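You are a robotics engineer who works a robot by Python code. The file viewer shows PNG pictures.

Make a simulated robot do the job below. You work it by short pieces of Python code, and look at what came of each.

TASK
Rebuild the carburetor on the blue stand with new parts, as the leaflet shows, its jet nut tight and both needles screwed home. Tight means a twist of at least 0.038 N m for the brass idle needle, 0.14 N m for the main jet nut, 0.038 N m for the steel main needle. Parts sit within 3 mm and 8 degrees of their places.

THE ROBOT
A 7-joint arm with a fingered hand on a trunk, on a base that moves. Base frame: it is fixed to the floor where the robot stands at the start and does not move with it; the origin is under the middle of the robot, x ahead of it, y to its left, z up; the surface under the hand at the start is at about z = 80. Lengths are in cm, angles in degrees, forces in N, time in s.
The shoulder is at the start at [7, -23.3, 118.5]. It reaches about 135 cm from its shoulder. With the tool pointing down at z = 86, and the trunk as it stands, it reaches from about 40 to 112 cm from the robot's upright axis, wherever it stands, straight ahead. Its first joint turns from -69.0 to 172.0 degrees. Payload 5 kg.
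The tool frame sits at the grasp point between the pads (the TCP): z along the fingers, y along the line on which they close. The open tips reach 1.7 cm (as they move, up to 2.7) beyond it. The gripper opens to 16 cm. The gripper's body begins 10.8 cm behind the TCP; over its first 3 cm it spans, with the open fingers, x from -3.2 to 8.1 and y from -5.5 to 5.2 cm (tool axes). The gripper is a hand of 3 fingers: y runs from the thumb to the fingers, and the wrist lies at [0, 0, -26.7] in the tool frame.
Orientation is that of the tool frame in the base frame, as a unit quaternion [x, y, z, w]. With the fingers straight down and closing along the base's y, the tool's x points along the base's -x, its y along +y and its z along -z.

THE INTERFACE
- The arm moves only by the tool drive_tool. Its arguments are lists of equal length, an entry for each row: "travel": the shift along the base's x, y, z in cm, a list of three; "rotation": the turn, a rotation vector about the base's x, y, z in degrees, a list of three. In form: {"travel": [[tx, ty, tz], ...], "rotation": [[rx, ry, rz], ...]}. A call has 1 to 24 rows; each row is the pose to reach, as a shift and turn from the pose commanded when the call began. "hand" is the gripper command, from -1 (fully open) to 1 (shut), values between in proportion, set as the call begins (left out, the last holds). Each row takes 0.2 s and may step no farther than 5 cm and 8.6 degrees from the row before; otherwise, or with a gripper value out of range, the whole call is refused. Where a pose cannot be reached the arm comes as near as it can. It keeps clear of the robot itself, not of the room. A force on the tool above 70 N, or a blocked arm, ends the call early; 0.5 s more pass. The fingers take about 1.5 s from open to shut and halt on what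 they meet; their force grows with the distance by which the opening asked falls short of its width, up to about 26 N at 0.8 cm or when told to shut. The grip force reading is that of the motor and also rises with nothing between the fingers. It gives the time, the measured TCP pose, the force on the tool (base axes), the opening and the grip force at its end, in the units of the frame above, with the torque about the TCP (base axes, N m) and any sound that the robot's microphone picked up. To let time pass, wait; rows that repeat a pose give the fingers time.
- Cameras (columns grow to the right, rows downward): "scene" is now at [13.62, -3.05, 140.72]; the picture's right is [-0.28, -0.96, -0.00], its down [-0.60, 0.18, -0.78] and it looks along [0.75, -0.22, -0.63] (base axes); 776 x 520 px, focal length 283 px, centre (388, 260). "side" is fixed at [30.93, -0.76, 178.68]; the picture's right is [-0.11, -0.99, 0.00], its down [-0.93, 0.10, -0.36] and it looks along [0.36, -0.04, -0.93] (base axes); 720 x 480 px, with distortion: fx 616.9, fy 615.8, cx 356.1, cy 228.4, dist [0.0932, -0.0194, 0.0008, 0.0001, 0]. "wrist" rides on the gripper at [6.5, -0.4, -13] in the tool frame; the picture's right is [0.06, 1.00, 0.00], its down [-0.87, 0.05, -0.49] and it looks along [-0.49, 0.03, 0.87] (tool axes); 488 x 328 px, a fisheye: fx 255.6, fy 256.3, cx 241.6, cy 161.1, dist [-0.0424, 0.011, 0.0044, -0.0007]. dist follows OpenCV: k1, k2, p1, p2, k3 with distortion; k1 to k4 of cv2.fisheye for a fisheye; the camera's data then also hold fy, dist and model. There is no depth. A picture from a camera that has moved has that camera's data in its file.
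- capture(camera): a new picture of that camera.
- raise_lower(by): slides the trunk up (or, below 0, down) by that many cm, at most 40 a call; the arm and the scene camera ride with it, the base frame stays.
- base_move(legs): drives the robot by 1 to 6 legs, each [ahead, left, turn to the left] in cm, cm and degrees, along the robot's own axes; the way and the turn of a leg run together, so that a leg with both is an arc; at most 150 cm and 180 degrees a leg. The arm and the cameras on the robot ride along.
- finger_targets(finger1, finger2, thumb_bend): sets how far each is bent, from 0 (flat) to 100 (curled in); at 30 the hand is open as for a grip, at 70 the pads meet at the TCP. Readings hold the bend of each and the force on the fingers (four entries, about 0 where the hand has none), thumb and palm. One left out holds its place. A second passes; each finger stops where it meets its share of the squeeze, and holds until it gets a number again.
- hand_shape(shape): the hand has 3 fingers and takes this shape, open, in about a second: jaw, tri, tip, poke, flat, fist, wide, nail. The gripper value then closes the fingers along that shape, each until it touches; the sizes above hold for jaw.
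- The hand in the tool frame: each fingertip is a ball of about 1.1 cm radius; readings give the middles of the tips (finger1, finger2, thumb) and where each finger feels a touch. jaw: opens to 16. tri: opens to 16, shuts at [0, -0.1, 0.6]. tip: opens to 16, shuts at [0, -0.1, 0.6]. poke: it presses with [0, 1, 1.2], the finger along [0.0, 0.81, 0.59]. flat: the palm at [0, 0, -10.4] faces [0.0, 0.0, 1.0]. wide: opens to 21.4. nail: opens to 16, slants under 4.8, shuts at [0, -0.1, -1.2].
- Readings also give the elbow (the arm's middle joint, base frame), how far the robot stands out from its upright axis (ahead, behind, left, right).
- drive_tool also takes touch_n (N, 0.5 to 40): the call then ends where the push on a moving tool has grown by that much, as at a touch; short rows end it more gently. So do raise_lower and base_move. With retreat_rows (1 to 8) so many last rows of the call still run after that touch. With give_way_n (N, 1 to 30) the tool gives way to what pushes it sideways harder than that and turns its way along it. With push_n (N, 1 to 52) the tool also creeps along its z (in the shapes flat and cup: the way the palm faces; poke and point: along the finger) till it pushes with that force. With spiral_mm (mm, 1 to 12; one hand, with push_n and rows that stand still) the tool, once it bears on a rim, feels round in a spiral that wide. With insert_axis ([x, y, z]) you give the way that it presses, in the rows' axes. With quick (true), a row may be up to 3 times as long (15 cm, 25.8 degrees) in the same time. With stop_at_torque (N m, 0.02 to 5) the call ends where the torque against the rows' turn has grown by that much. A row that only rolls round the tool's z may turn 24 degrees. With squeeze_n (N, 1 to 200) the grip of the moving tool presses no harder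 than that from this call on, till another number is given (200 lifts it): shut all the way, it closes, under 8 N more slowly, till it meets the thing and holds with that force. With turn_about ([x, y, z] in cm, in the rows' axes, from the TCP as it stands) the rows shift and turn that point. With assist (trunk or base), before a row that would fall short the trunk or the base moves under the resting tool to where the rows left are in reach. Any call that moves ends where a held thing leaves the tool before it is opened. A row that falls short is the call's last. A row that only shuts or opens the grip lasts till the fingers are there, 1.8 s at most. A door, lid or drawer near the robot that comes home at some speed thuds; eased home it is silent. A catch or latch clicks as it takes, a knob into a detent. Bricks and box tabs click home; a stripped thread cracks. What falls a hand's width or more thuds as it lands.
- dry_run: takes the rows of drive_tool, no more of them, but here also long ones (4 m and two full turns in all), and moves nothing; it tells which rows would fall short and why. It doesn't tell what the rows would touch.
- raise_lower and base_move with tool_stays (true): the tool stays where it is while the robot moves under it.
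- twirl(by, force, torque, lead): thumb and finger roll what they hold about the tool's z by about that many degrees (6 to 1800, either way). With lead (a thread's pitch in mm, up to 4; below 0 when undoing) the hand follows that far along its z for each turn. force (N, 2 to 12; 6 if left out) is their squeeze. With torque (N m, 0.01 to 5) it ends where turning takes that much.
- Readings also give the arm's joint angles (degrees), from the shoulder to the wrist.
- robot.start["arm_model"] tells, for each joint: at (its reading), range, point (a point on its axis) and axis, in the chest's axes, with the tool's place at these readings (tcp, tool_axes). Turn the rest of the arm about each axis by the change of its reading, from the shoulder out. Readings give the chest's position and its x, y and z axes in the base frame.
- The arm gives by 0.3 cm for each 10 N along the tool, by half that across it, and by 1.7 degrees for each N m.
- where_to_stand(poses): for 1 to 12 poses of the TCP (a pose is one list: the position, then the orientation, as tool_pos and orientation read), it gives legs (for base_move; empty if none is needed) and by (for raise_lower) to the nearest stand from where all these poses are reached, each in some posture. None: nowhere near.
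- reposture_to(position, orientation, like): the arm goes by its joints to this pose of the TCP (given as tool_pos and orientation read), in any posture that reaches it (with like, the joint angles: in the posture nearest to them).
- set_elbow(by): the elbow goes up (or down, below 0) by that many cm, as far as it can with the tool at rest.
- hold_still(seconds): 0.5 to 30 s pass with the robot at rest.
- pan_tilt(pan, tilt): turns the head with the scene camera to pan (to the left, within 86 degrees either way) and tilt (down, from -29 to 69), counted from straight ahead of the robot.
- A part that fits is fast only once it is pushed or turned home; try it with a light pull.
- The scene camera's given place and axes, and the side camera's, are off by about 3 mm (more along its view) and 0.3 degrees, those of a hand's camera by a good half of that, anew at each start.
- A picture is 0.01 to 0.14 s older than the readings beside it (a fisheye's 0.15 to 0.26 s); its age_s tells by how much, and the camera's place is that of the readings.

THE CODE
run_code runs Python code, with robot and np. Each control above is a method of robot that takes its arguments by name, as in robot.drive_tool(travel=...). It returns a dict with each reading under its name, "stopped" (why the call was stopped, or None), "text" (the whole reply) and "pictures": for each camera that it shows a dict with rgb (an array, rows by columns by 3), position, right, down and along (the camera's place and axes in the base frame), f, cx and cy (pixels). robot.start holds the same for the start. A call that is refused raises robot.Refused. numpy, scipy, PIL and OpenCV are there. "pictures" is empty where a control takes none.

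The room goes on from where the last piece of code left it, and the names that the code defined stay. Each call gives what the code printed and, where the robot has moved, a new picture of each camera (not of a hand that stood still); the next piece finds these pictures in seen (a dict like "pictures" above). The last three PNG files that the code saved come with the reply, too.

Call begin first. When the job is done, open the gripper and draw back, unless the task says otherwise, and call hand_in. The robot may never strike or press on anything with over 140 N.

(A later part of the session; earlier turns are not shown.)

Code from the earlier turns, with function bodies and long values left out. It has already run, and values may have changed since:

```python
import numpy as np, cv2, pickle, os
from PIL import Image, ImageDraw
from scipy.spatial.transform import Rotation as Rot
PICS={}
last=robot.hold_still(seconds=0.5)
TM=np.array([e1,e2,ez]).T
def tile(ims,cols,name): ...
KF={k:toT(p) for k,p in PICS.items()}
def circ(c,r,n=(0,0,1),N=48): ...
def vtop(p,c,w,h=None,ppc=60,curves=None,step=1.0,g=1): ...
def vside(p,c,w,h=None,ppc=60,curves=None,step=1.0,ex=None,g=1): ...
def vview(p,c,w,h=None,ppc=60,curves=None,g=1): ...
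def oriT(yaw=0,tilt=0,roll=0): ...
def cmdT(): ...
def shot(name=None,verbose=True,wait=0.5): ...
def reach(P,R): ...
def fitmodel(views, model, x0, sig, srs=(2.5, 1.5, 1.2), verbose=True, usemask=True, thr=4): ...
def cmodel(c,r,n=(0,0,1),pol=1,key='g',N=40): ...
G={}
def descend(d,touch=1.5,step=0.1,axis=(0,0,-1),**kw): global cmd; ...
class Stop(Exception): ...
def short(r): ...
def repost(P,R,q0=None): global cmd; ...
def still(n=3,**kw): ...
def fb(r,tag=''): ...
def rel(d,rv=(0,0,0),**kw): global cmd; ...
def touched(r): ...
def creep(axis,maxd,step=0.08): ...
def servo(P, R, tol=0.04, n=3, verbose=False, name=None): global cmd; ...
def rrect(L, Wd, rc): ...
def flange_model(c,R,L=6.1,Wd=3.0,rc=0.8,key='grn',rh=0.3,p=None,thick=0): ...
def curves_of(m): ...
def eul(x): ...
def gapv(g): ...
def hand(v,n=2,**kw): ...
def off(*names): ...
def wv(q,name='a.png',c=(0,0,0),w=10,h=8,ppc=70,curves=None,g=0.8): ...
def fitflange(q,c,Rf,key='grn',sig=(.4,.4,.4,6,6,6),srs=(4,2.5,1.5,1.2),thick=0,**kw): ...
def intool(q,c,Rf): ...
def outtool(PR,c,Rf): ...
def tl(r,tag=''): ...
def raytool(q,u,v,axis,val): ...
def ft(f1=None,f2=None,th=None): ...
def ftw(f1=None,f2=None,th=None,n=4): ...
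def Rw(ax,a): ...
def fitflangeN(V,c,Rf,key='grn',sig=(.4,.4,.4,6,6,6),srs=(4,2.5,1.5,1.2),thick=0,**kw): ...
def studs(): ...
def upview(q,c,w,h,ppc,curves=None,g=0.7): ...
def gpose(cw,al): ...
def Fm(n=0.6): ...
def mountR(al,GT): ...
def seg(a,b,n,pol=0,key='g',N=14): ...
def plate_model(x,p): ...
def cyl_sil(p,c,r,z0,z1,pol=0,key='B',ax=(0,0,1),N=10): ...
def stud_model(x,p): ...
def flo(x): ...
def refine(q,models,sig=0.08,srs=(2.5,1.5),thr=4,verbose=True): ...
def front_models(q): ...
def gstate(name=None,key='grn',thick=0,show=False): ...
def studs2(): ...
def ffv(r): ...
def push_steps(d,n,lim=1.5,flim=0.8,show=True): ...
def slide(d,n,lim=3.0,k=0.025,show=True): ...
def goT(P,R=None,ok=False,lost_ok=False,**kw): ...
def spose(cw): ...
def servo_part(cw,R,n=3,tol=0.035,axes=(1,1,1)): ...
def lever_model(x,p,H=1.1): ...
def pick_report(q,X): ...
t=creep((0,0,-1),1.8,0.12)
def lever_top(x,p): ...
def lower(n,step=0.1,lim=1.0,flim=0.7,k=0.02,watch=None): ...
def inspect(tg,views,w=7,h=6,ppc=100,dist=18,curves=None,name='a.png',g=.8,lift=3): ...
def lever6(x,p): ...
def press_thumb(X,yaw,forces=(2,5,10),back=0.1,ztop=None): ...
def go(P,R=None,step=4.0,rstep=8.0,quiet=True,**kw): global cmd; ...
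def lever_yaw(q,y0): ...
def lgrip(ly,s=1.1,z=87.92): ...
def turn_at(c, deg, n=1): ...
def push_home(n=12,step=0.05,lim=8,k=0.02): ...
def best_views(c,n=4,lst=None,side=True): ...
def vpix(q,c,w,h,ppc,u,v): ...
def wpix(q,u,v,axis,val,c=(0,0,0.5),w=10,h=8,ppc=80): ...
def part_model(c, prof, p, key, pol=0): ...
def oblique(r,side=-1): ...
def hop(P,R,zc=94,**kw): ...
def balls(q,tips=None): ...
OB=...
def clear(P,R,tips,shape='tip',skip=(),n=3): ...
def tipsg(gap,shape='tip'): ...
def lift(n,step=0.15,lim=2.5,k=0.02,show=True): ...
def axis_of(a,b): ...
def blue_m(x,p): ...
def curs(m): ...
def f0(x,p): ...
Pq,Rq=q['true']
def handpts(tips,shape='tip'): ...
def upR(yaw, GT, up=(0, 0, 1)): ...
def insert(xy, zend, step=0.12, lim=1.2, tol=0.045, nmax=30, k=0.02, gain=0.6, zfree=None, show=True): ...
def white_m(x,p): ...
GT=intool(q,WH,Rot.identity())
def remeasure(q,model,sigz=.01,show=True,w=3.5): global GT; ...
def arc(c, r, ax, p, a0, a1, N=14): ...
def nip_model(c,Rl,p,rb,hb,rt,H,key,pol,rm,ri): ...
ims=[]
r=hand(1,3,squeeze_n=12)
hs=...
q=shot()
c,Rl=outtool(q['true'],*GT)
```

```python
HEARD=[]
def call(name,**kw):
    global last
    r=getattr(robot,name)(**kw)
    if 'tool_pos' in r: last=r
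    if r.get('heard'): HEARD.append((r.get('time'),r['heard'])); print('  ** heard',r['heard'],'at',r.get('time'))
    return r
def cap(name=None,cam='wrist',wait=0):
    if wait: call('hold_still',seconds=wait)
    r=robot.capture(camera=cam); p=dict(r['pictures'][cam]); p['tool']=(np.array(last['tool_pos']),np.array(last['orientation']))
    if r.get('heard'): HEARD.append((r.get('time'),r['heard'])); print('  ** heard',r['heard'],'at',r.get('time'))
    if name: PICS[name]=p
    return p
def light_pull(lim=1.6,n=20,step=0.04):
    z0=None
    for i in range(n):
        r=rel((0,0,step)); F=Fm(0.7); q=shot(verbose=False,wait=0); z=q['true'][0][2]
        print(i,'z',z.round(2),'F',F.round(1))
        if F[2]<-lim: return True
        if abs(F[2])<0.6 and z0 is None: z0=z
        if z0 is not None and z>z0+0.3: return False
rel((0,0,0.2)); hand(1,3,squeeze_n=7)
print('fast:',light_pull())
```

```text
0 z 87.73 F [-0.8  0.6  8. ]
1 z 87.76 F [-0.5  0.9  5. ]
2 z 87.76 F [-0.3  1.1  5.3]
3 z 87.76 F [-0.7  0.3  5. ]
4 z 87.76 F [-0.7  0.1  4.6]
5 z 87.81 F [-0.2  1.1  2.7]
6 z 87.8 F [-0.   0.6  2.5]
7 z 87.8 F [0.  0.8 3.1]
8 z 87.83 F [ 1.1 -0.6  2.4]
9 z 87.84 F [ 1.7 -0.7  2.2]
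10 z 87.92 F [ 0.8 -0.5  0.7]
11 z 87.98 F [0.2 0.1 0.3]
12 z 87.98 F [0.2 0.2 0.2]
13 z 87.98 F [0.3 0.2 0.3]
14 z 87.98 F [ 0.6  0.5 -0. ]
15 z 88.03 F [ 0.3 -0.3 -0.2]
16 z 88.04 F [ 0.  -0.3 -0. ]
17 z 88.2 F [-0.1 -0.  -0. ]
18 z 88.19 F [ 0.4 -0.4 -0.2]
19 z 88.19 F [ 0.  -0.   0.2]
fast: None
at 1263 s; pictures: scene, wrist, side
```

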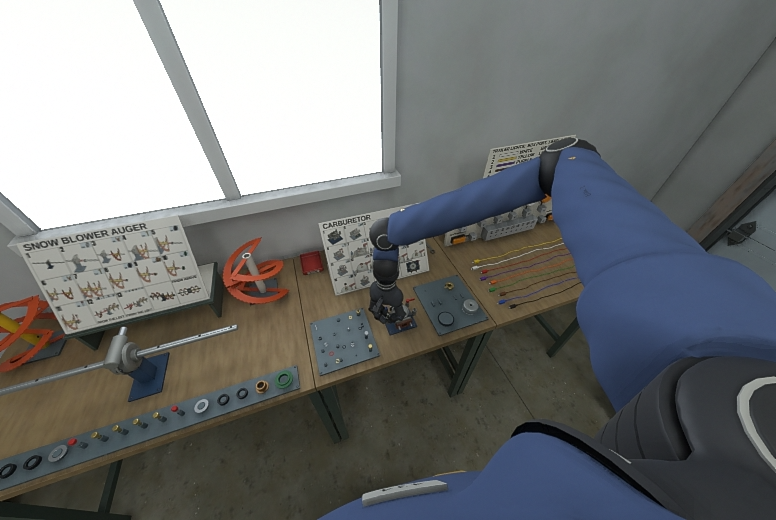

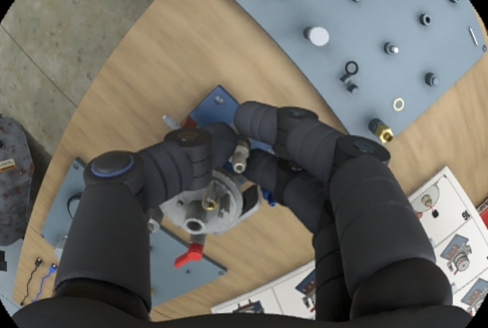

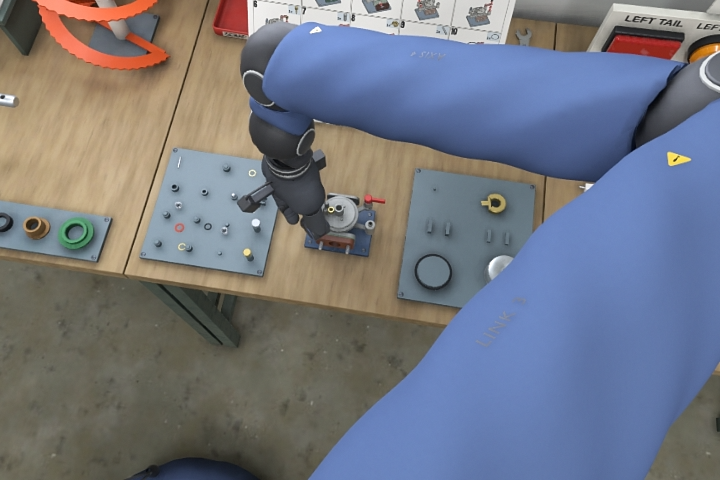

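```python
push_home(8,0.07,0.9)
r=hand(gapv(1.2),4,squeeze_n=4); tl(r)
R=cmdT()[1]; P=np.r_[(np.array([-1.524,4.96,0])-R.apply([-0.77,-0.04,0]))[:2],88.17]
goT(P,R,lost_ok=True); q=servo(P,R,n=3,tol=0.04); print(q['true'][0]-P)
x=fitmodel([q],white_m,[-1.524,4.96,87.55,0,0],[.03,.03,.2,5,5],(2.5,1.5,1.2),usemask=False)
im0=vview(q,[-1.524,4.96,87.2],4,4,150,curs(white_m(x,q))+[circ(G['NL_in'][:3],.775,N=24)],g=.8)
r=hand(1,8,squeeze_n=7); tl(r)
hs=[]
for i in range(12):
    hs+=push_home(1,0.05,10); F=np.array(last['mean force'])@TM if 'mean force' in last else Fm()
    if (hs and F[2]>3.5) or F[2]>7: break
print(hs); tl(last)
q=shot()
tile([im0,vview(q,[-1.524,4.96,87.2],4,4,150,curs(white_m([-1.524,4.96,87.55,0,0],q))+[circ(G['NL_in'][:3],.775,N=24)],g=.8)],2,'a.png')
```

```text
0 [-1.95  5.45 88.21] F [ 0.3 -0.3  0.2] [0.  6.2 6. ] None None
1 [-1.93  5.59 88.22] F [ 0.8 -0.1  0.3] [0.  6.7 5.8] None None
2 [-1.91  5.57 88.11] F [1.1 0.5 0.1] [0.  6.7 5.8] None None
3 [-1.91  5.57 88.11] F [ 0.7 -0.2  0.6] [0.  6.5 6. ] None None
4 [-1.84  5.52 88.  ] F [-0.1 -0.1  0.1] [0.  6.5 6.2] None None
5 [-1.92  5.6  87.93] F [0.  0.5 0.7] [0.1 6.3 6.4] None None
6 [-1.8   5.55 87.81] F [-0.2  0.9  0.9] [0.  4.3 4.6] None None
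 t 1271.1 z 87.76 gap 1.12 gf 0.0 ff [0.0, 0.0, 0.2] touch None 
[-0.09   0.048 -0.107]
  fit [-1.533  4.941 87.578 -0.213  0.815] n 61 med 0.25
 t 1277.3 z 88.02 gap 0.07 gf 6.5 ff [0.0, 5.9, 6.4] touch [None, [-1.11, 0.75, 0.66], [-0.47, -0.49, 0.49]] 
0 [-2.16  5.56 88.02] F [-0.6 -0.6  0.3] [0.  6.  6.6] None None
0 [-2.14  5.52 88.01] F [-1.3  0.1  1.2] [0.1 5.8 7.2] None None
0 [-2.05  5.63 88.08] F [-1.9 -0.3  2.7] [0.  6.3 8.4] None None
  ** heard snap at 1282.6
0 [-2.28  5.58 87.97] F [-1.  -1.   3.3] [0.  7.  8.2] snap None
0 [-2.29  5.53 87.99] F [-1.   1.4  2.2] [0.1 7.1 7.9] None None
['snap']
 t 1285.8 z 87.97 gap 0.08 gf 7.3 ff [0.0, 7.9, 7.5] touch [None, [-1.15, 0.7, 0.78], [-0.45, -0.53, 0.57]] 
loc [-2.168  5.552 87.98 ] ypr [-46.85   0.46  -0.34] n 45 sd [0.009 0.007 0.011] d [-0.008  0.037  0.047]
at 1286 s; pictures: scene, wrist, side, a.png
```

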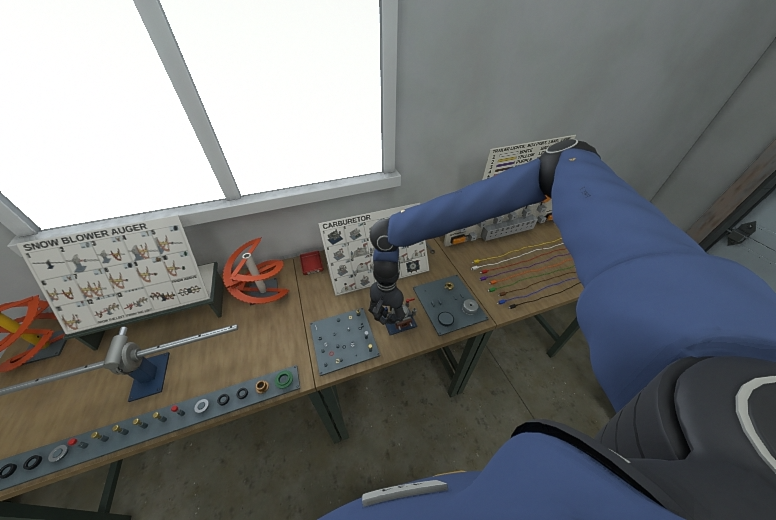

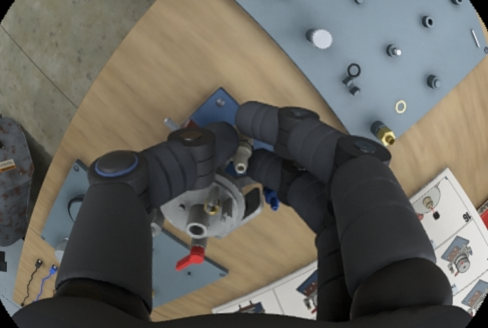

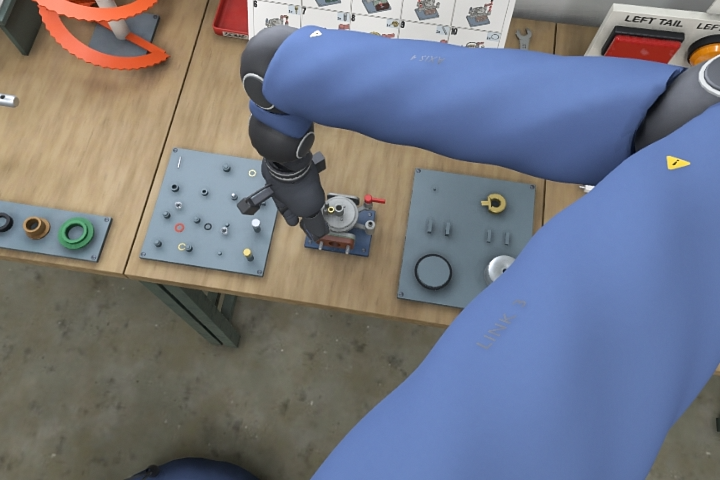

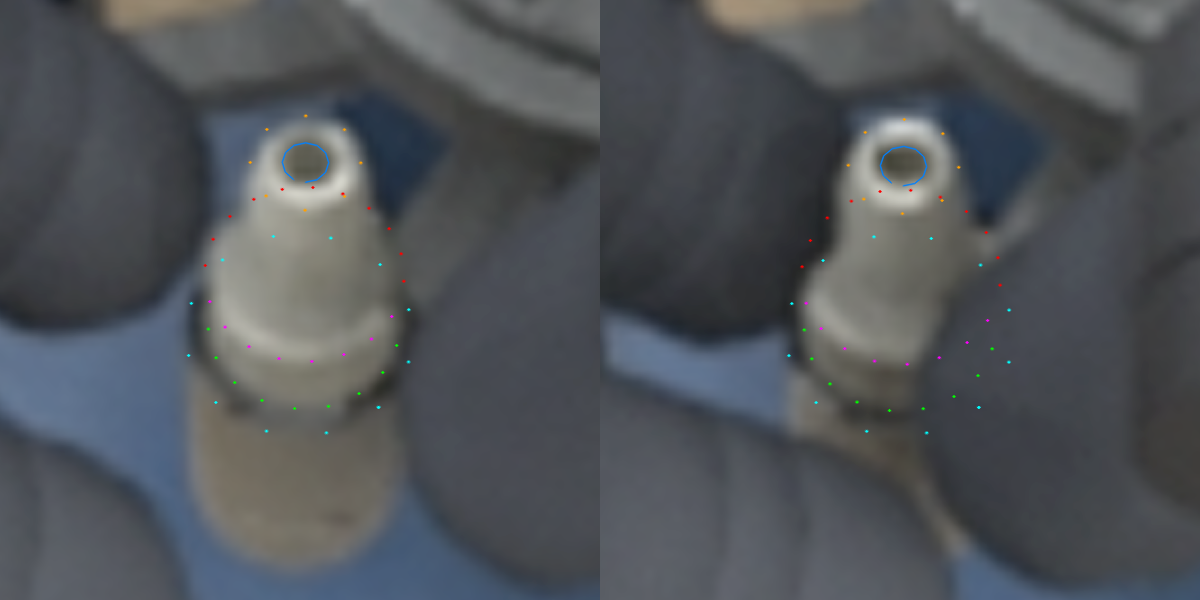

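```python
r=hand(gapv(1.3),4,squeeze_n=4); tl(r)
r=goT(cmdT()[0]+[0,0,3],step=0.5,lost_ok=True)
goT(cmdT()[0]+[0,0,3]); hand(gapv(9),4)
OB['NLn']=(-1.524,4.96,.66,87.6); OB['NLb']=(-1.524,4.96,.38,88.95); OB['FLn']=(2.29,4.36,.57,87.6); OB['FLb']=(2.29,4.36,.27,88.6)
q=shot(); x=fitmodel([q],white_m,[-1.524,4.96,87.55,0,0],[.03,.03,.2,5,5],(2.5,1.5,1.2))
RG={'oA':(1.55,14.81,80.92,.62,.42,'g',1),'oB':(-3.74,22.09,80.92,.62,.42,'g',1),'wA':(7.36,16.96,80.92,.66,.38,'yel',-1),'wB':(-7.93,25.42,80.92,.66,.38,'yel',-1),'red':(-4.69,26.82,80.92,.8,.47,'red',-1)}
RF={}; ims=[]
for k,(x,y,z,ro,ri,key,pol) in RG.items():
    V=[KF[b[0]] for b in best_views((x,y,z)) if b[2]>50]
    m=lambda x,p:[cmodel(x[:3],x[3],pol=pol,key=key,N=30),cmodel(x[:3],x[4],pol=-pol,key=key,N=24)]
    print(k,len(V),end=''); RF[k]=fitmodel(V,m,[x,y,z,ro,ri],[.2,.2,.1,.2,.2]); 
    ims.append(vtop(V[-1],RF[k][:3],2.4,2.4,100,curs(m(RF[k],V[-1])),step=0,g=.8))
for k in RG:
    b=best_views(RF[k][:3]); ims.append(vside(KF[b[0][0]],RF[k][:3],2.4,2.4,100,step=.5,g=.8)); print(k,b[0])
for k in('spr1','spr2'):
    c=(*OB[k][:2],81.4); b=best_views(c)
    for j in(0,1,2,-2,-1): ims.append(vside(KF[b[j][0]],c,2.4,2.4,100,step=.5,g=.8) if j>=0 else vtop(KF[b[j][0]],(*c[:2],82),2.4,2.4,100,step=.5,g=.8))
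    print(k,b[:3])
tile(ims,5,'a.png')
```

```text
t 1287.8 z 87.71 gap 1.16 gf 0.0 ff [0.1, 0.2, 0.1] touch None 
loc [-2.185  5.55  93.827] ypr [-46.8    0.4   -0.37] n 52 sd [0.011 0.01  0.013] d [-0.012  0.002  0.056]
  fit [-1.756  5.178 88.472 -2.328 -1.623] n 76 med 0.26
oA 13  fit [ 1.537 14.805 80.977  0.626  0.403] n 651 med 0.12
oB 11  fit [-3.741 22.091 80.992  0.621  0.408] n 594 med 0.1
wA 11  fit [ 7.378 16.959 80.955  0.682  0.336] n 594 med 0.18
wB 8  fit [-7.94  25.425 80.971  0.663  0.363] n 420 med 0.12
red 10  fit [-4.665 26.777 80.989  0.793  0.444] n 540 med 0.1
oA ('D2', np.float64(26.0), 29, -142)
oB ('A10', np.float64(22.4), 43, -75)
wA ('A5', np.float64(28.0), 34, 169)
wB ('A10', np.float64(25.9), 37, -66)
red ('A10', np.float64(26.1), 36, -76)
spr1 [('A10', np.float64(26.2), 35, -87), ('A5', np.float64(22.0), 43, -156), ('A8', np.float64(28.3), 44, -87)]
spr2 [('A12', np.float64(26.4), 47, 11), ('A10', np.float64(20.1), 48, -69), ('A5', np.float64(19.0), 52, 168)]
at 1293 s; pictures: scene, wrist, side, a.png
```

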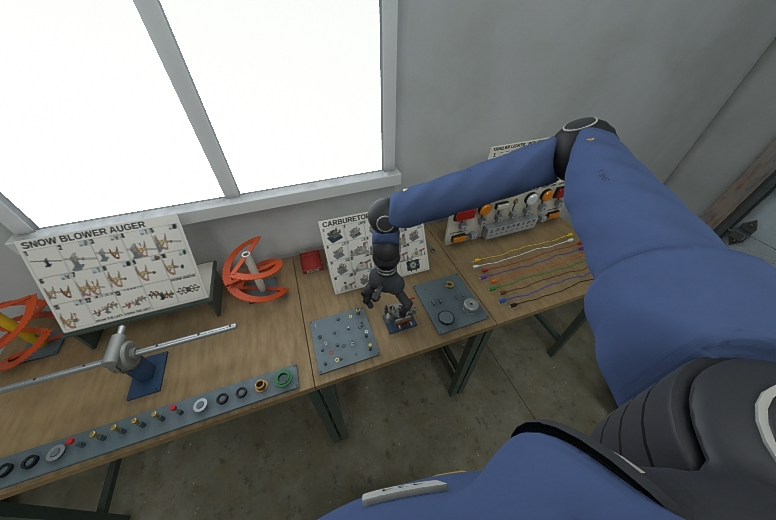

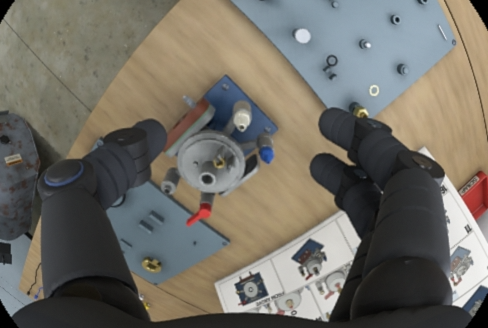

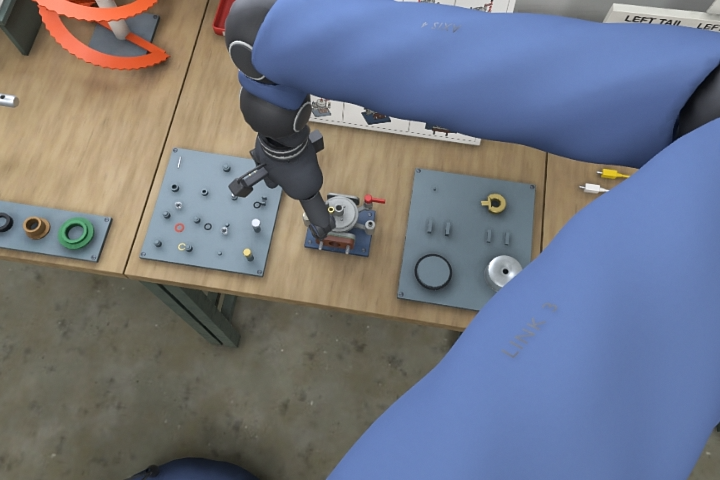

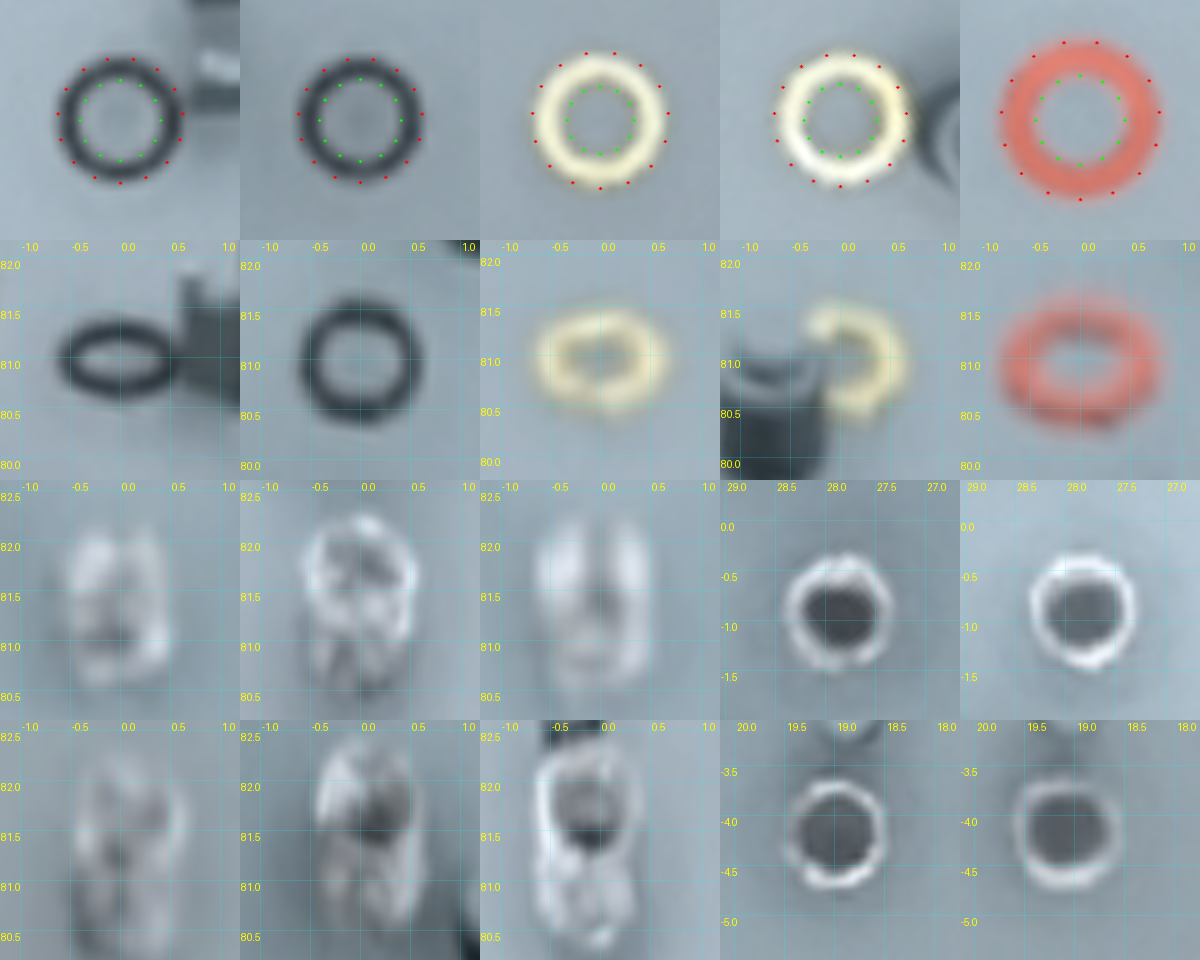

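```python
NR=np.array([-1.342,-5.252,87.5])
qs=inspect((-1.5,4.96,87.5),[(0,28)],w=5,h=5,ppc=100,dist=19.5,curves=[circ([-1.524,4.96,z],r_,N=24) for z,r_ in((86.75,.65),(87.55,.65),(88.92,.33))],name='b.png')
im0=np.array(Image.open('b.png'))
qs2=inspect(NR,[(0,32),(50,20)],w=2.5,h=2.5,ppc=200,dist=18,name='b.png')
im1=np.array(Image.open('b.png'))
tile([im0,im1[:,:500],im1[:,500:]],3,'a.png')
for k,v in RF.items(): OB[k]=(v[0],v[1],v[3],81.03)
OB['pin']=(7.39,29.91,.3,81.05)
def ring_tips(r,op=0.35):
    return [[1.5,r+.65+op,-1.2],[-1.5,r+.65+op,-1.2],[0,-r-.8-op,-1.32]]
def ring_scan(c,r,ztip,skip,op=0.35,yaws=range(-110,225,10)):
    out=[]
    for side in(-1,1):
        for yw in yaws:
            R=oriT(yw); P=np.r_[(np.array([c[0],c[1],0])-R.apply([side*.76,0,0]))[:2],ztip-0.1]
            out.append((clear(P,R,ring_tips(r,op),'nail',skip=skip,n=1)[0],side,yw))
    return sorted(out,key=lambda o:-o[0][0])
for k,v in RF.items(): print(k,[(o[0][0],o[0][1],o[1],o[2]) for o in ring_scan(v,v[3],80.82,(k,))[:7]])
print('NR',[(o[0][0],o[0][1],o[1],o[2]) for o in ring_scan(NR,.63,86.85,('NR',))[:16]])
```

```text
oA [(0.07, 'sneedle', -1, 140), (0.02, 'cradle2', -1, 150), (-0.19, 'fneedle', -1, -20), (-0.2, 'cradle2', -1, 160), (-0.24, 'cradle1', 1, -50), (-0.37, 'jet', 1, -60), (-0.42, 'cradle1', 1, -40)]
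oB [(-0.06, 'p5', -1, -40), (-0.06, 'p2', 1, -90), (-0.17, 'p4', 1, 70), (-0.19, 'p5', -1, 220), (-0.21, 'p4', -1, 60), (-0.26, 'p4', -1, 90), (-0.26, 'p5', 1, -80)]
wA [(0.52, 'p3', -1, -70), (0.51, 'fneedle', -1, -80), (0.34, 'cradle2', 1, -80), (0.2, 'fneedle', 1, 80), (0.16, 'p3', -1, -60), (0.09, 'fneedle', 1, 70), (0.08, 'jet', -1, 60)]
wB [(0.13, 'p4', 1, 210), (0.1, 'p4', 1, 90), (0.08, 'p7', -1, -70), (0.08, 'p4', -1, 130), (0.06, 'p4', -1, 140), (0.06, 'p4', 1, 220), (0.03, 'p4', -1, 110)]
red [(-0.04, 'p5', -1, 200), (-0.39, 'p7', 1, 60), (-0.47, 'p8', -1, 0), (-0.47, 'p5', 1, 180), (-0.48, 'spr1', 1, -20), (-0.54, 'p5', -1, 190), (-0.54, 'p8', 1, -10)]
NR [(0.63, 'rim', 1, 210), (0.38, 'lev4', -1, 60), (0.3, 'rim', 1, 200), (0.24, 'rim', -1, 50), (0.24, 'lev4', 1, 220), (0.15, 'FR', -1, 140), (0.06, 'rim', -1, 40), (0.03, 'plate', 1, 190), (-0.01, 'plate', -1, 150), (-0.02, 'rim', 1, 120), (-0.11, 'plate', -1, 30), (-0.11, 'plate', 1, 180), (-0.13, 'lev4', -1, 70), (-0.13, 'col', -1, 160), (-0.13, 'plate', 1, 130), (-0.18, 'col', -1, -20)]
at 1308 s; pictures: scene, wrist, side, b.png, a.png
```

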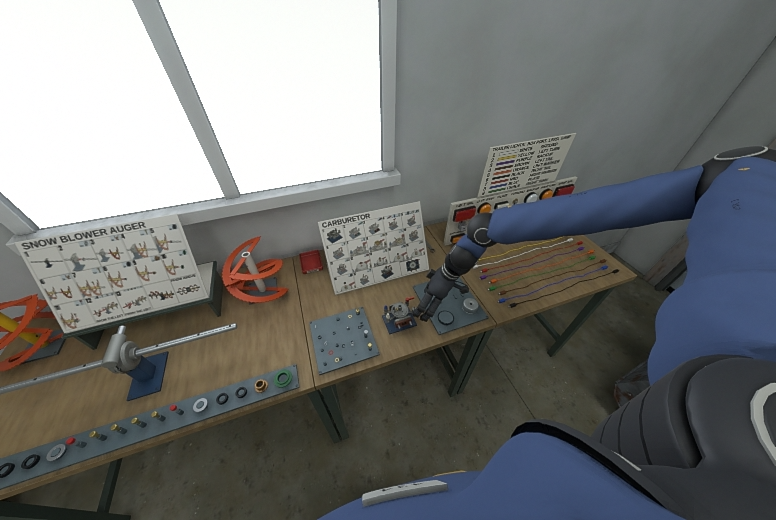

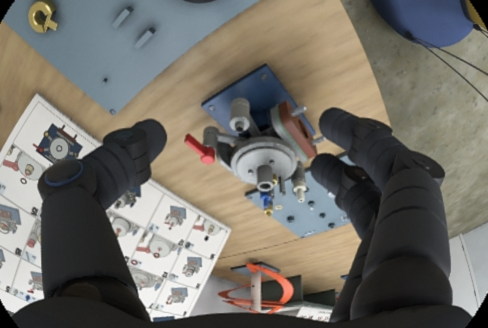

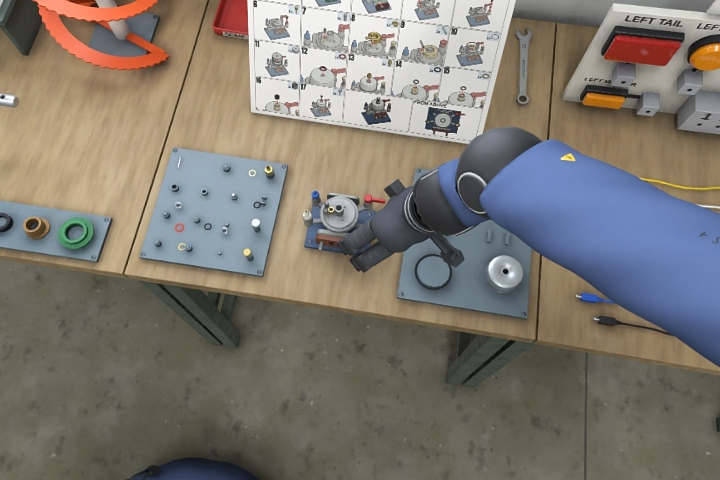

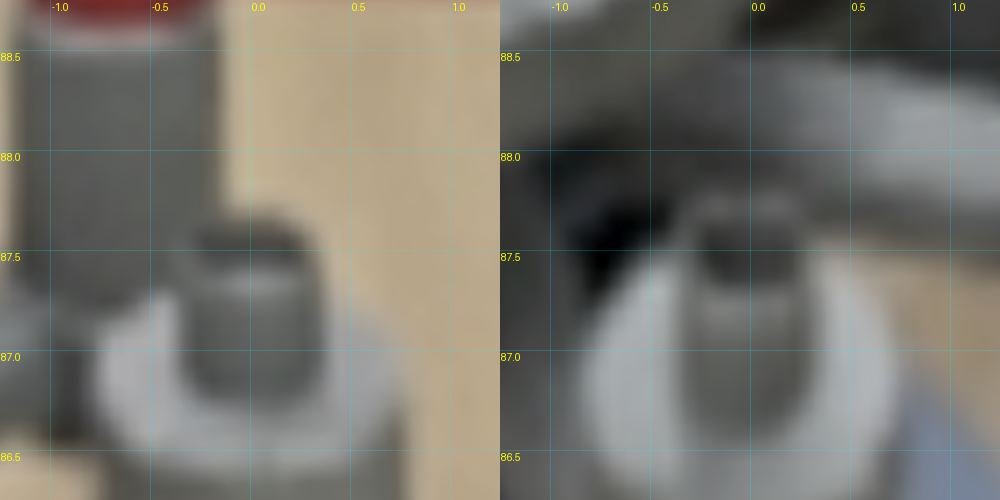

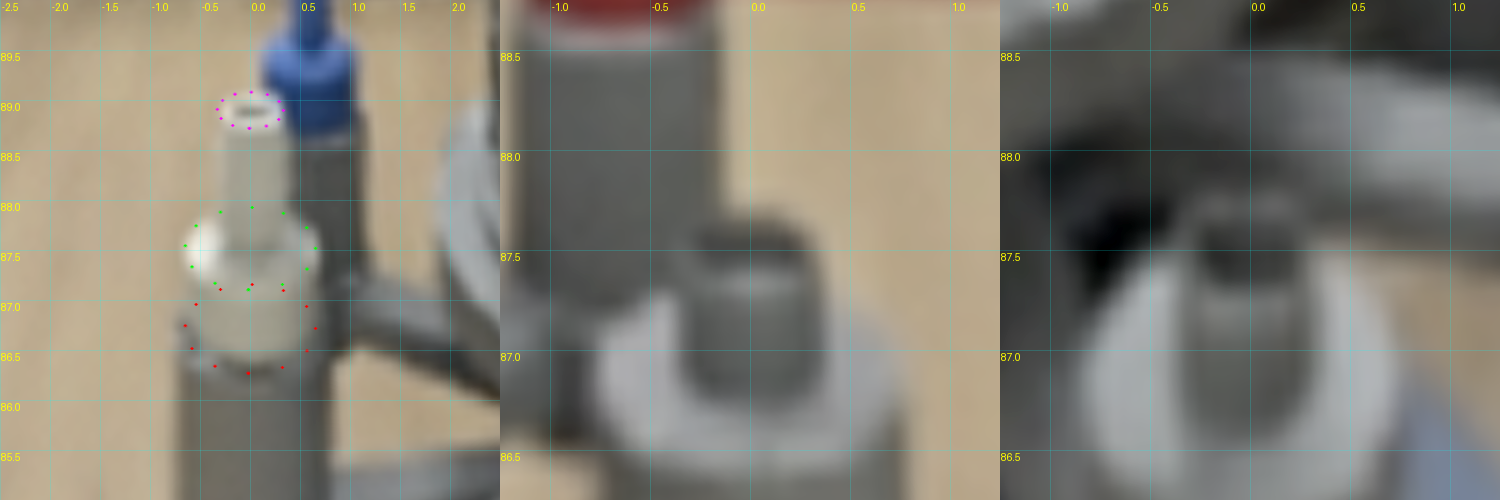

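```python
OB['NR']=(-1.34,-5.25,.79,86.87); OB['NRs']=(-1.34,-5.25,.36,87.55)
def clear_many(Ps,R,tips,shape,skip):
    H=handpts(tips,shape); D=R.apply(H[:,:3]); O=np.array([v for k,v in OB.items() if not any(k.startswith(s) for s in skip)])
    X=Ps[:,None,:]+D[None]
    dh=np.maximum(np.hypot(X[...,0,None]-O[:,0],X[...,1,None]-O[:,1])-O[:,2],0); dz=np.maximum(X[...,2,None]-O[:,3],0)
    return (np.hypot(dh,dz)-H[:,3][None,:,None]).min((1,2))
xs=np.arange(9,-9.6,-0.5); ys=np.arange(31,12.4,-0.5); XY=np.array([(x,y) for x in xs for y in ys])
def cmap(r,skip,side=-1):
    best=np.full(len(XY),-9.); by=np.zeros(len(XY))
    for yw in range(-100,221,10):
        R=oriT(yw); Ps=np.c_[XY-R.apply([side*.76,0,0])[:2],np.full(len(XY),80.72)]
        c=clear_many(Ps,R,ring_tips(r),'nail',skip); m=c>best; best[m]=c[m]; by[m]=yw
    return best.reshape(len(xs),len(ys)),by.reshape(len(xs),len(ys))
def showmap(best,by,name='a.png'):
    im=Image.fromarray(vtop(KF['A4'],(-0.3,21.6,80.82),21,21,52,step=1,g=0.8)); d=ImageDraw.Draw(im)
    for i,x in enumerate(xs):
        for j,y in enumerate(ys):
            if best[i,j]>0.15:
                u=546-(y-21.6)*52; v=546-(x+0.3)*52; col=(0,160,0) if best[i,j]>0.5 else (200,120,0)
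                d.text((u-10,v-10),f'{best[i,j]:.1f}',fill=col); d.text((u-10,v),f'{by[i,j]:.0f}',fill=col)
    im.save(name)
best,by=cmap(.63,('oA','oB','wA','wB','red')); showmap(best,by)
```

```text
at 1308 s; pictures: a.png
```

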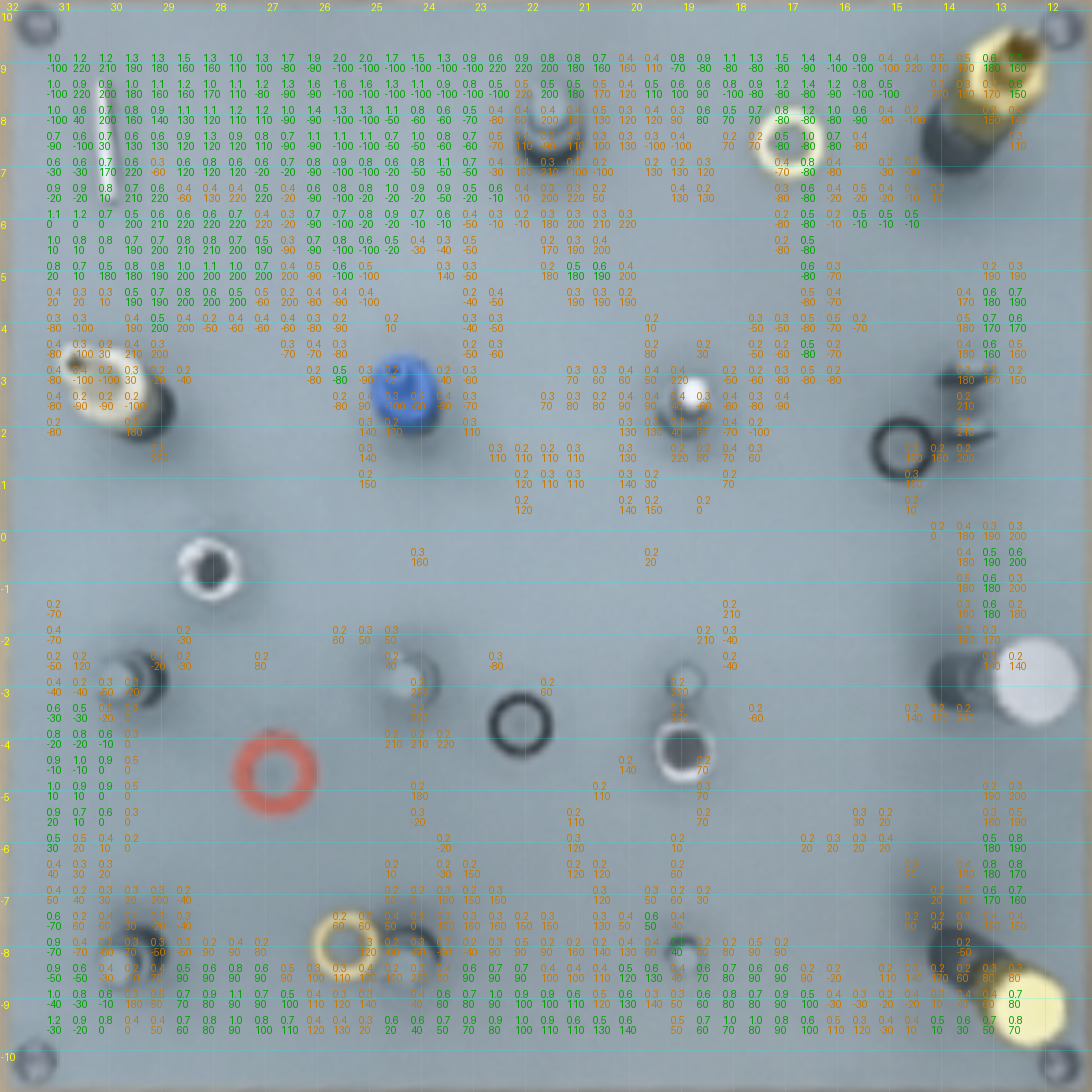

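```python
import time; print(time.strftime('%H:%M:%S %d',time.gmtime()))
def pushR(dirdeg,al=20): return Rot.from_euler('z',dirdeg-90,degrees=True)*Rot.from_euler('x',al,degrees=True)*oriT(0)
R=pushR(0); print(R.apply([0,1,0]),R.apply([0,0,1]))
hand(gapv(4),3,squeeze_n=5); print(last['fingertips'])
TH=np.array([0,-3.2,0.5])
def thumb_at(xy,z,R): return np.r_[xy[0],xy[1],z]-R.apply(TH)
P=thumb_at((-3.74-0.62-0.9,22.09),80.82+1.36,R); print(P,reach(P,R),clear(P,R,last['fingertips'],skip=('oB',)))
hop(P+[0,0,4],R); q=servo(P+[0,0,1.0],R,n=2,tol=0.06); print(q['nf'])
h=creep((0,0,-1),1.3,0.1); tl(last); q=shot('pu0'); Pq,Rq=q['true']; print('ball',Pq+Rq.apply(last['fingertips'][2]))
t=last.get('touch'); 
if t and t[2]: print('contact',Pq+Rq.apply(t[2]))
tile([vview(q,RF['oB'][:3]+[-1,0,.5],8,7,100,[circ(RF['oB'][:3],.62,N=24)]+balls(q),g=.8)],1,'a.png')
```

```text
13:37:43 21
[0.94  0.    0.342] [ 0.342  0.    -0.94 ]
[[1.45, 3.09, 0.8], [-1.46, 3.02, 0.67], [0.0, -3.16, 0.51]]
[-2.424 22.09  83.744] (array([ 59.,  30., -91., 108., -74., -50., 161.]), np.True_, np.float64(9.8)) [(0.84, 'p4', 'th'), (1.13, 'holdB', 'f1'), (1.17, 'fneedle', 'f2')]
 t 1315.4 pos [-2.5  22.17 93.85] F [-0.   1.1  0.8] T [-0.02  0.03  0.03] gap 3.96 gf 0.0 ff [0.1, 0.1, 0.0, 0.0, 0.0, 0.0] stop None {'out of reach, approached as far as the arm can': 'row 1 (row 1: joint 5, 7 at its end (1 is at the shoulder); short by 0.5 cm and 2.0 degrees)'}
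Traceback (most recent call last):
  File "code120", line 8, in <module>
    hop(P+[0,0,4],R); q=servo(P+[0,0,1.0],R,n=2,tol=0.06); print(q['nf'])
    ~~~^^^^^^^^^^^^^
  File "code97", line 8, in hop
    goT(np.r_[P[:2],max(zc,P[2])],R,**kw); goT(P,R,**kw)
    ~~~^^^^^^^^^^^^^^^^^^^^^^^^^^^^^^^^^^
  File "code63", line 5, in goT
    if short(r): setcmd(); raise Stop('out of reach')
                           ^^^^^^^^^^^^^^^^^^^^^^^^^^
Stop: out of reach
at 1315 s; pictures: scene, wrist, side
```

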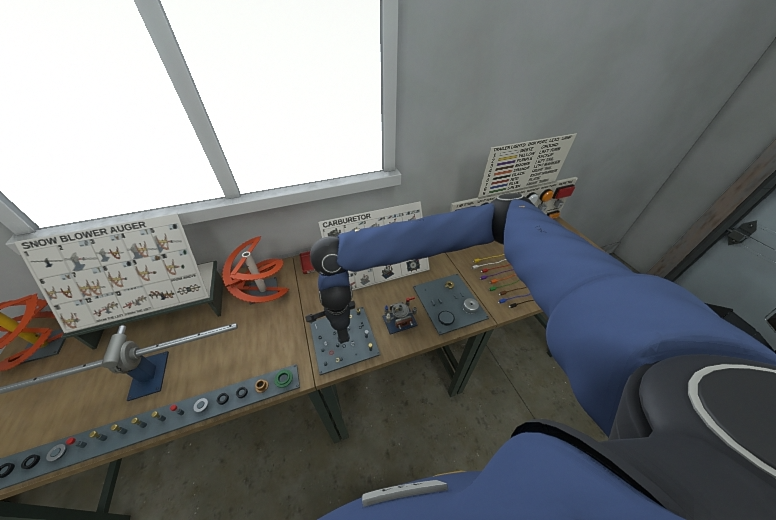

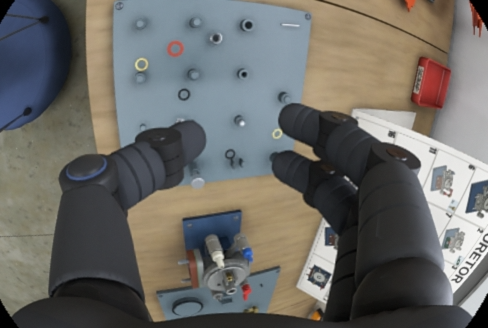

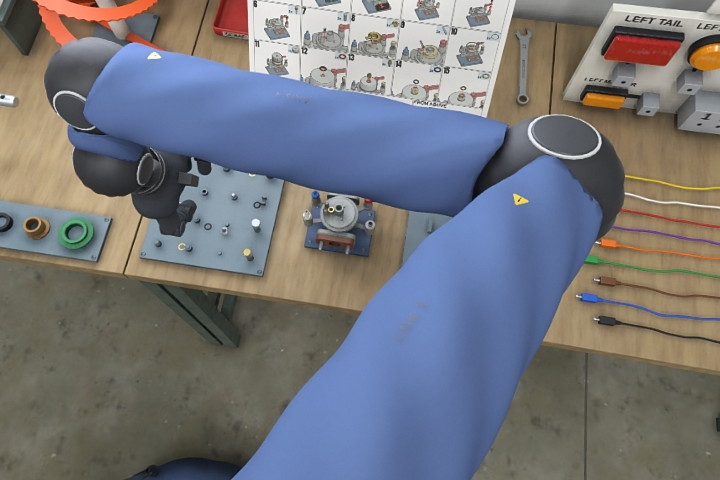

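```python
print(last['joint angles']); print([j['range'] for j in robot.start['arm_model']['joints']] if 'joints' in robot.start['arm_model'] else robot.start['arm_model'])
for d in(0,10,20,30,45):
  for al in(12,20):
    R=pushR(d,al); print(d,al,[reach(thumb_at(xy,82.2,R),R) for xy in[(-5.3,22.1),(4,22.1)]])
```

```text
[68.5, 30.2, -92.0, 116.2, -83.7, -42.1, 173.4]
{'at': [-13.7, 141.3, 26.27, 120.8, -62.56, 42.66, 60.48], 'range': [[-66.0, 170.0], [-23.0, 147.0], [-147.0, 147.0], [2.0, 144.0], [-84.0, 84.0], [-115.0, 115.0], [-172.0, 172.0]], 'point': [[6.67, -14.01, 0.13], [6.67, -22.8, 0.17], [9.75, -33.28, 13.0], [20.46, -56.42, 43.16], [53.02, -31.67, 31.29], [58.6, -34.87, 24.42], [58.63, -34.92, 18.92]], 'axis': [[0.0, -1.0, 0.0044], [-0.9722, 0.001, 0.2341], [0.1827, -0.6219, 0.7615], [-0.299, 0.7027, 0.6456], [0.6365, -0.3572, 0.6836], [0.4932, 0.8699, -0.0046], [0.0048, -0.0081, -1.0]], 'slides': [False, False, False, False, False, False, False], 'tcp': [58.73, -35.09, -2.26], 'tool_axes': [[-1.0, 0.0006, -0.0048], [0.0006, 1.0, -0.0081], [0.0048, -0.0081, -1.0]]}
0 12 [(array([ 64.,  29., -96., 105., -73., -38., 161.]), np.True_, np.float64(10.5)), (array([ 64.,  27., -90.,  93., -72., -34., 150.]), np.True_, np.float64(12.1))]
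0 20 [(array([ 59.,  31., -91., 108., -74., -50., 161.]), np.True_, np.float64(9.8)), (array([ 56.,  29., -82.,  97., -72., -48., 147.]), np.True_, np.float64(12.3))]
10 12 [(array([ 64.,  30., -95., 105., -71., -37., 150.]), np.True_, np.float64(13.4)), (array([ 64.,  28., -91.,  93., -69., -33., 139.]), np.True_, np.float64(14.8))]
10 20 [(array([ 56.,  33., -88., 109., -70., -49., 145.]), np.True_, np.float64(14.3)), (array([ 56.,  30., -82.,  98., -67., -45., 134.]), np.True_, np.float64(16.9))]
20 12 [(array([ 64.,  31., -95., 105., -68., -36., 138.]), np.True_, np.float64(15.8)), (array([ 65.,  28., -92.,  94., -67., -31., 129.]), np.True_, np.float64(17.2))]
20 20 [(array([ 55.,  34., -86., 110., -65., -47., 131.]), np.True_, np.float64(18.7)), (array([ 56.,  32., -83.,  99., -63., -42., 122.]), np.True_, np.float64(21.0))]
30 12 [(array([ 64.,  31., -96., 105., -66., -34., 127.]), np.True_, np.float64(17.9)), (array([ 65.,  29., -93.,  94., -65., -29., 118.]), np.True_, np.float64(19.1))]
30 20 [(array([ 55.,  36., -86., 110., -61., -44., 118.]), np.True_, np.float64(22.5)), (array([ 57.,  33., -84.,  99., -60., -38., 110.]), np.True_, np.float64(24.2))]
45 12 [(array([ 64.,  32., -96., 105., -64., -31., 110.]), np.True_, np.float64(20.3)), (array([ 66.,  29., -94.,  94., -63., -25., 102.]), np.True_, np.float64(21.3))]
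45 20 [(array([ 56.,  37., -87., 109., -58., -38., 100.]), np.True_, np.float64(26.3)), (array([ 59.,  34., -86.,  98., -57., -31.,  95.]), np.True_, np.float64(27.2))]
at 1315 s; pictures: none, as the robot has not moved
```

```python
R=pushR(0,17); P=thumb_at((-3.74-0.62-0.9,22.09),80.82+1.36,R); print(clear(P,R,last['fingertips'],skip=('oB',)))
repost(P+[0,0,10],R); 
goT(P+[0,0,3],R); print(last['joint angles']); q=servo(P+[0,0,1.0],R,n=2,tol=0.06); print(q['nf'])
h=creep((0,0,-1),1.3,0.1); tl(last); q=shot('pu0'); Pq,Rq=q['true']; print('ball',Pq+Rq.apply(last['fingertips'][2]))
t=last.get('touch'); 
if t and t[2]: print('contact',Pq+Rq.apply(t[2]))
tile([vview(q,RF['oB'][:3]+[-1,0,.5],8,7,100,[circ(RF['oB'][:3],.62,N=24)]+balls(q),g=.8)],1,'a.png')
```

```text
[(0.8, 'holdB', 'f1'), (0.8, 'p4', 'th'), (1.0, 'fneedle', 'f2')]
 t 1316.2 pos [-2.29 22.08 93.59] F [-0.9  0.1 -0.5] T [-0.02  0.01  0.01] gap 3.96 gf 0.0 ff [0.0, 0.0, 0.1, 0.1, 0.0, 0.0] stop None 
[68.7, 29.8, -91.5, 114.8, -84.6, -39.2, 173.6]
[69.5, 29.0, -101.0, 110.2, -72.3, -41.3, 168.0]
23
 t 1324.3 z 83.67 gap 3.96 gf 0.1 ff [0.0, 0.0, 1.6] touch [None, None, [-0.33, -3.53, 1.89]] 
loc [-2.341 22.114 83.675] ypr [-89.96  -0.27  17.17] n 20 sd [0.011 0.01  0.017] d [ 0.051 -0.061 -0.028]
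ball [-5.178 22.129 82.254]
contact [-5.126 21.655 80.865]
at 1325 s; pictures: scene, wrist, side, a.png
```

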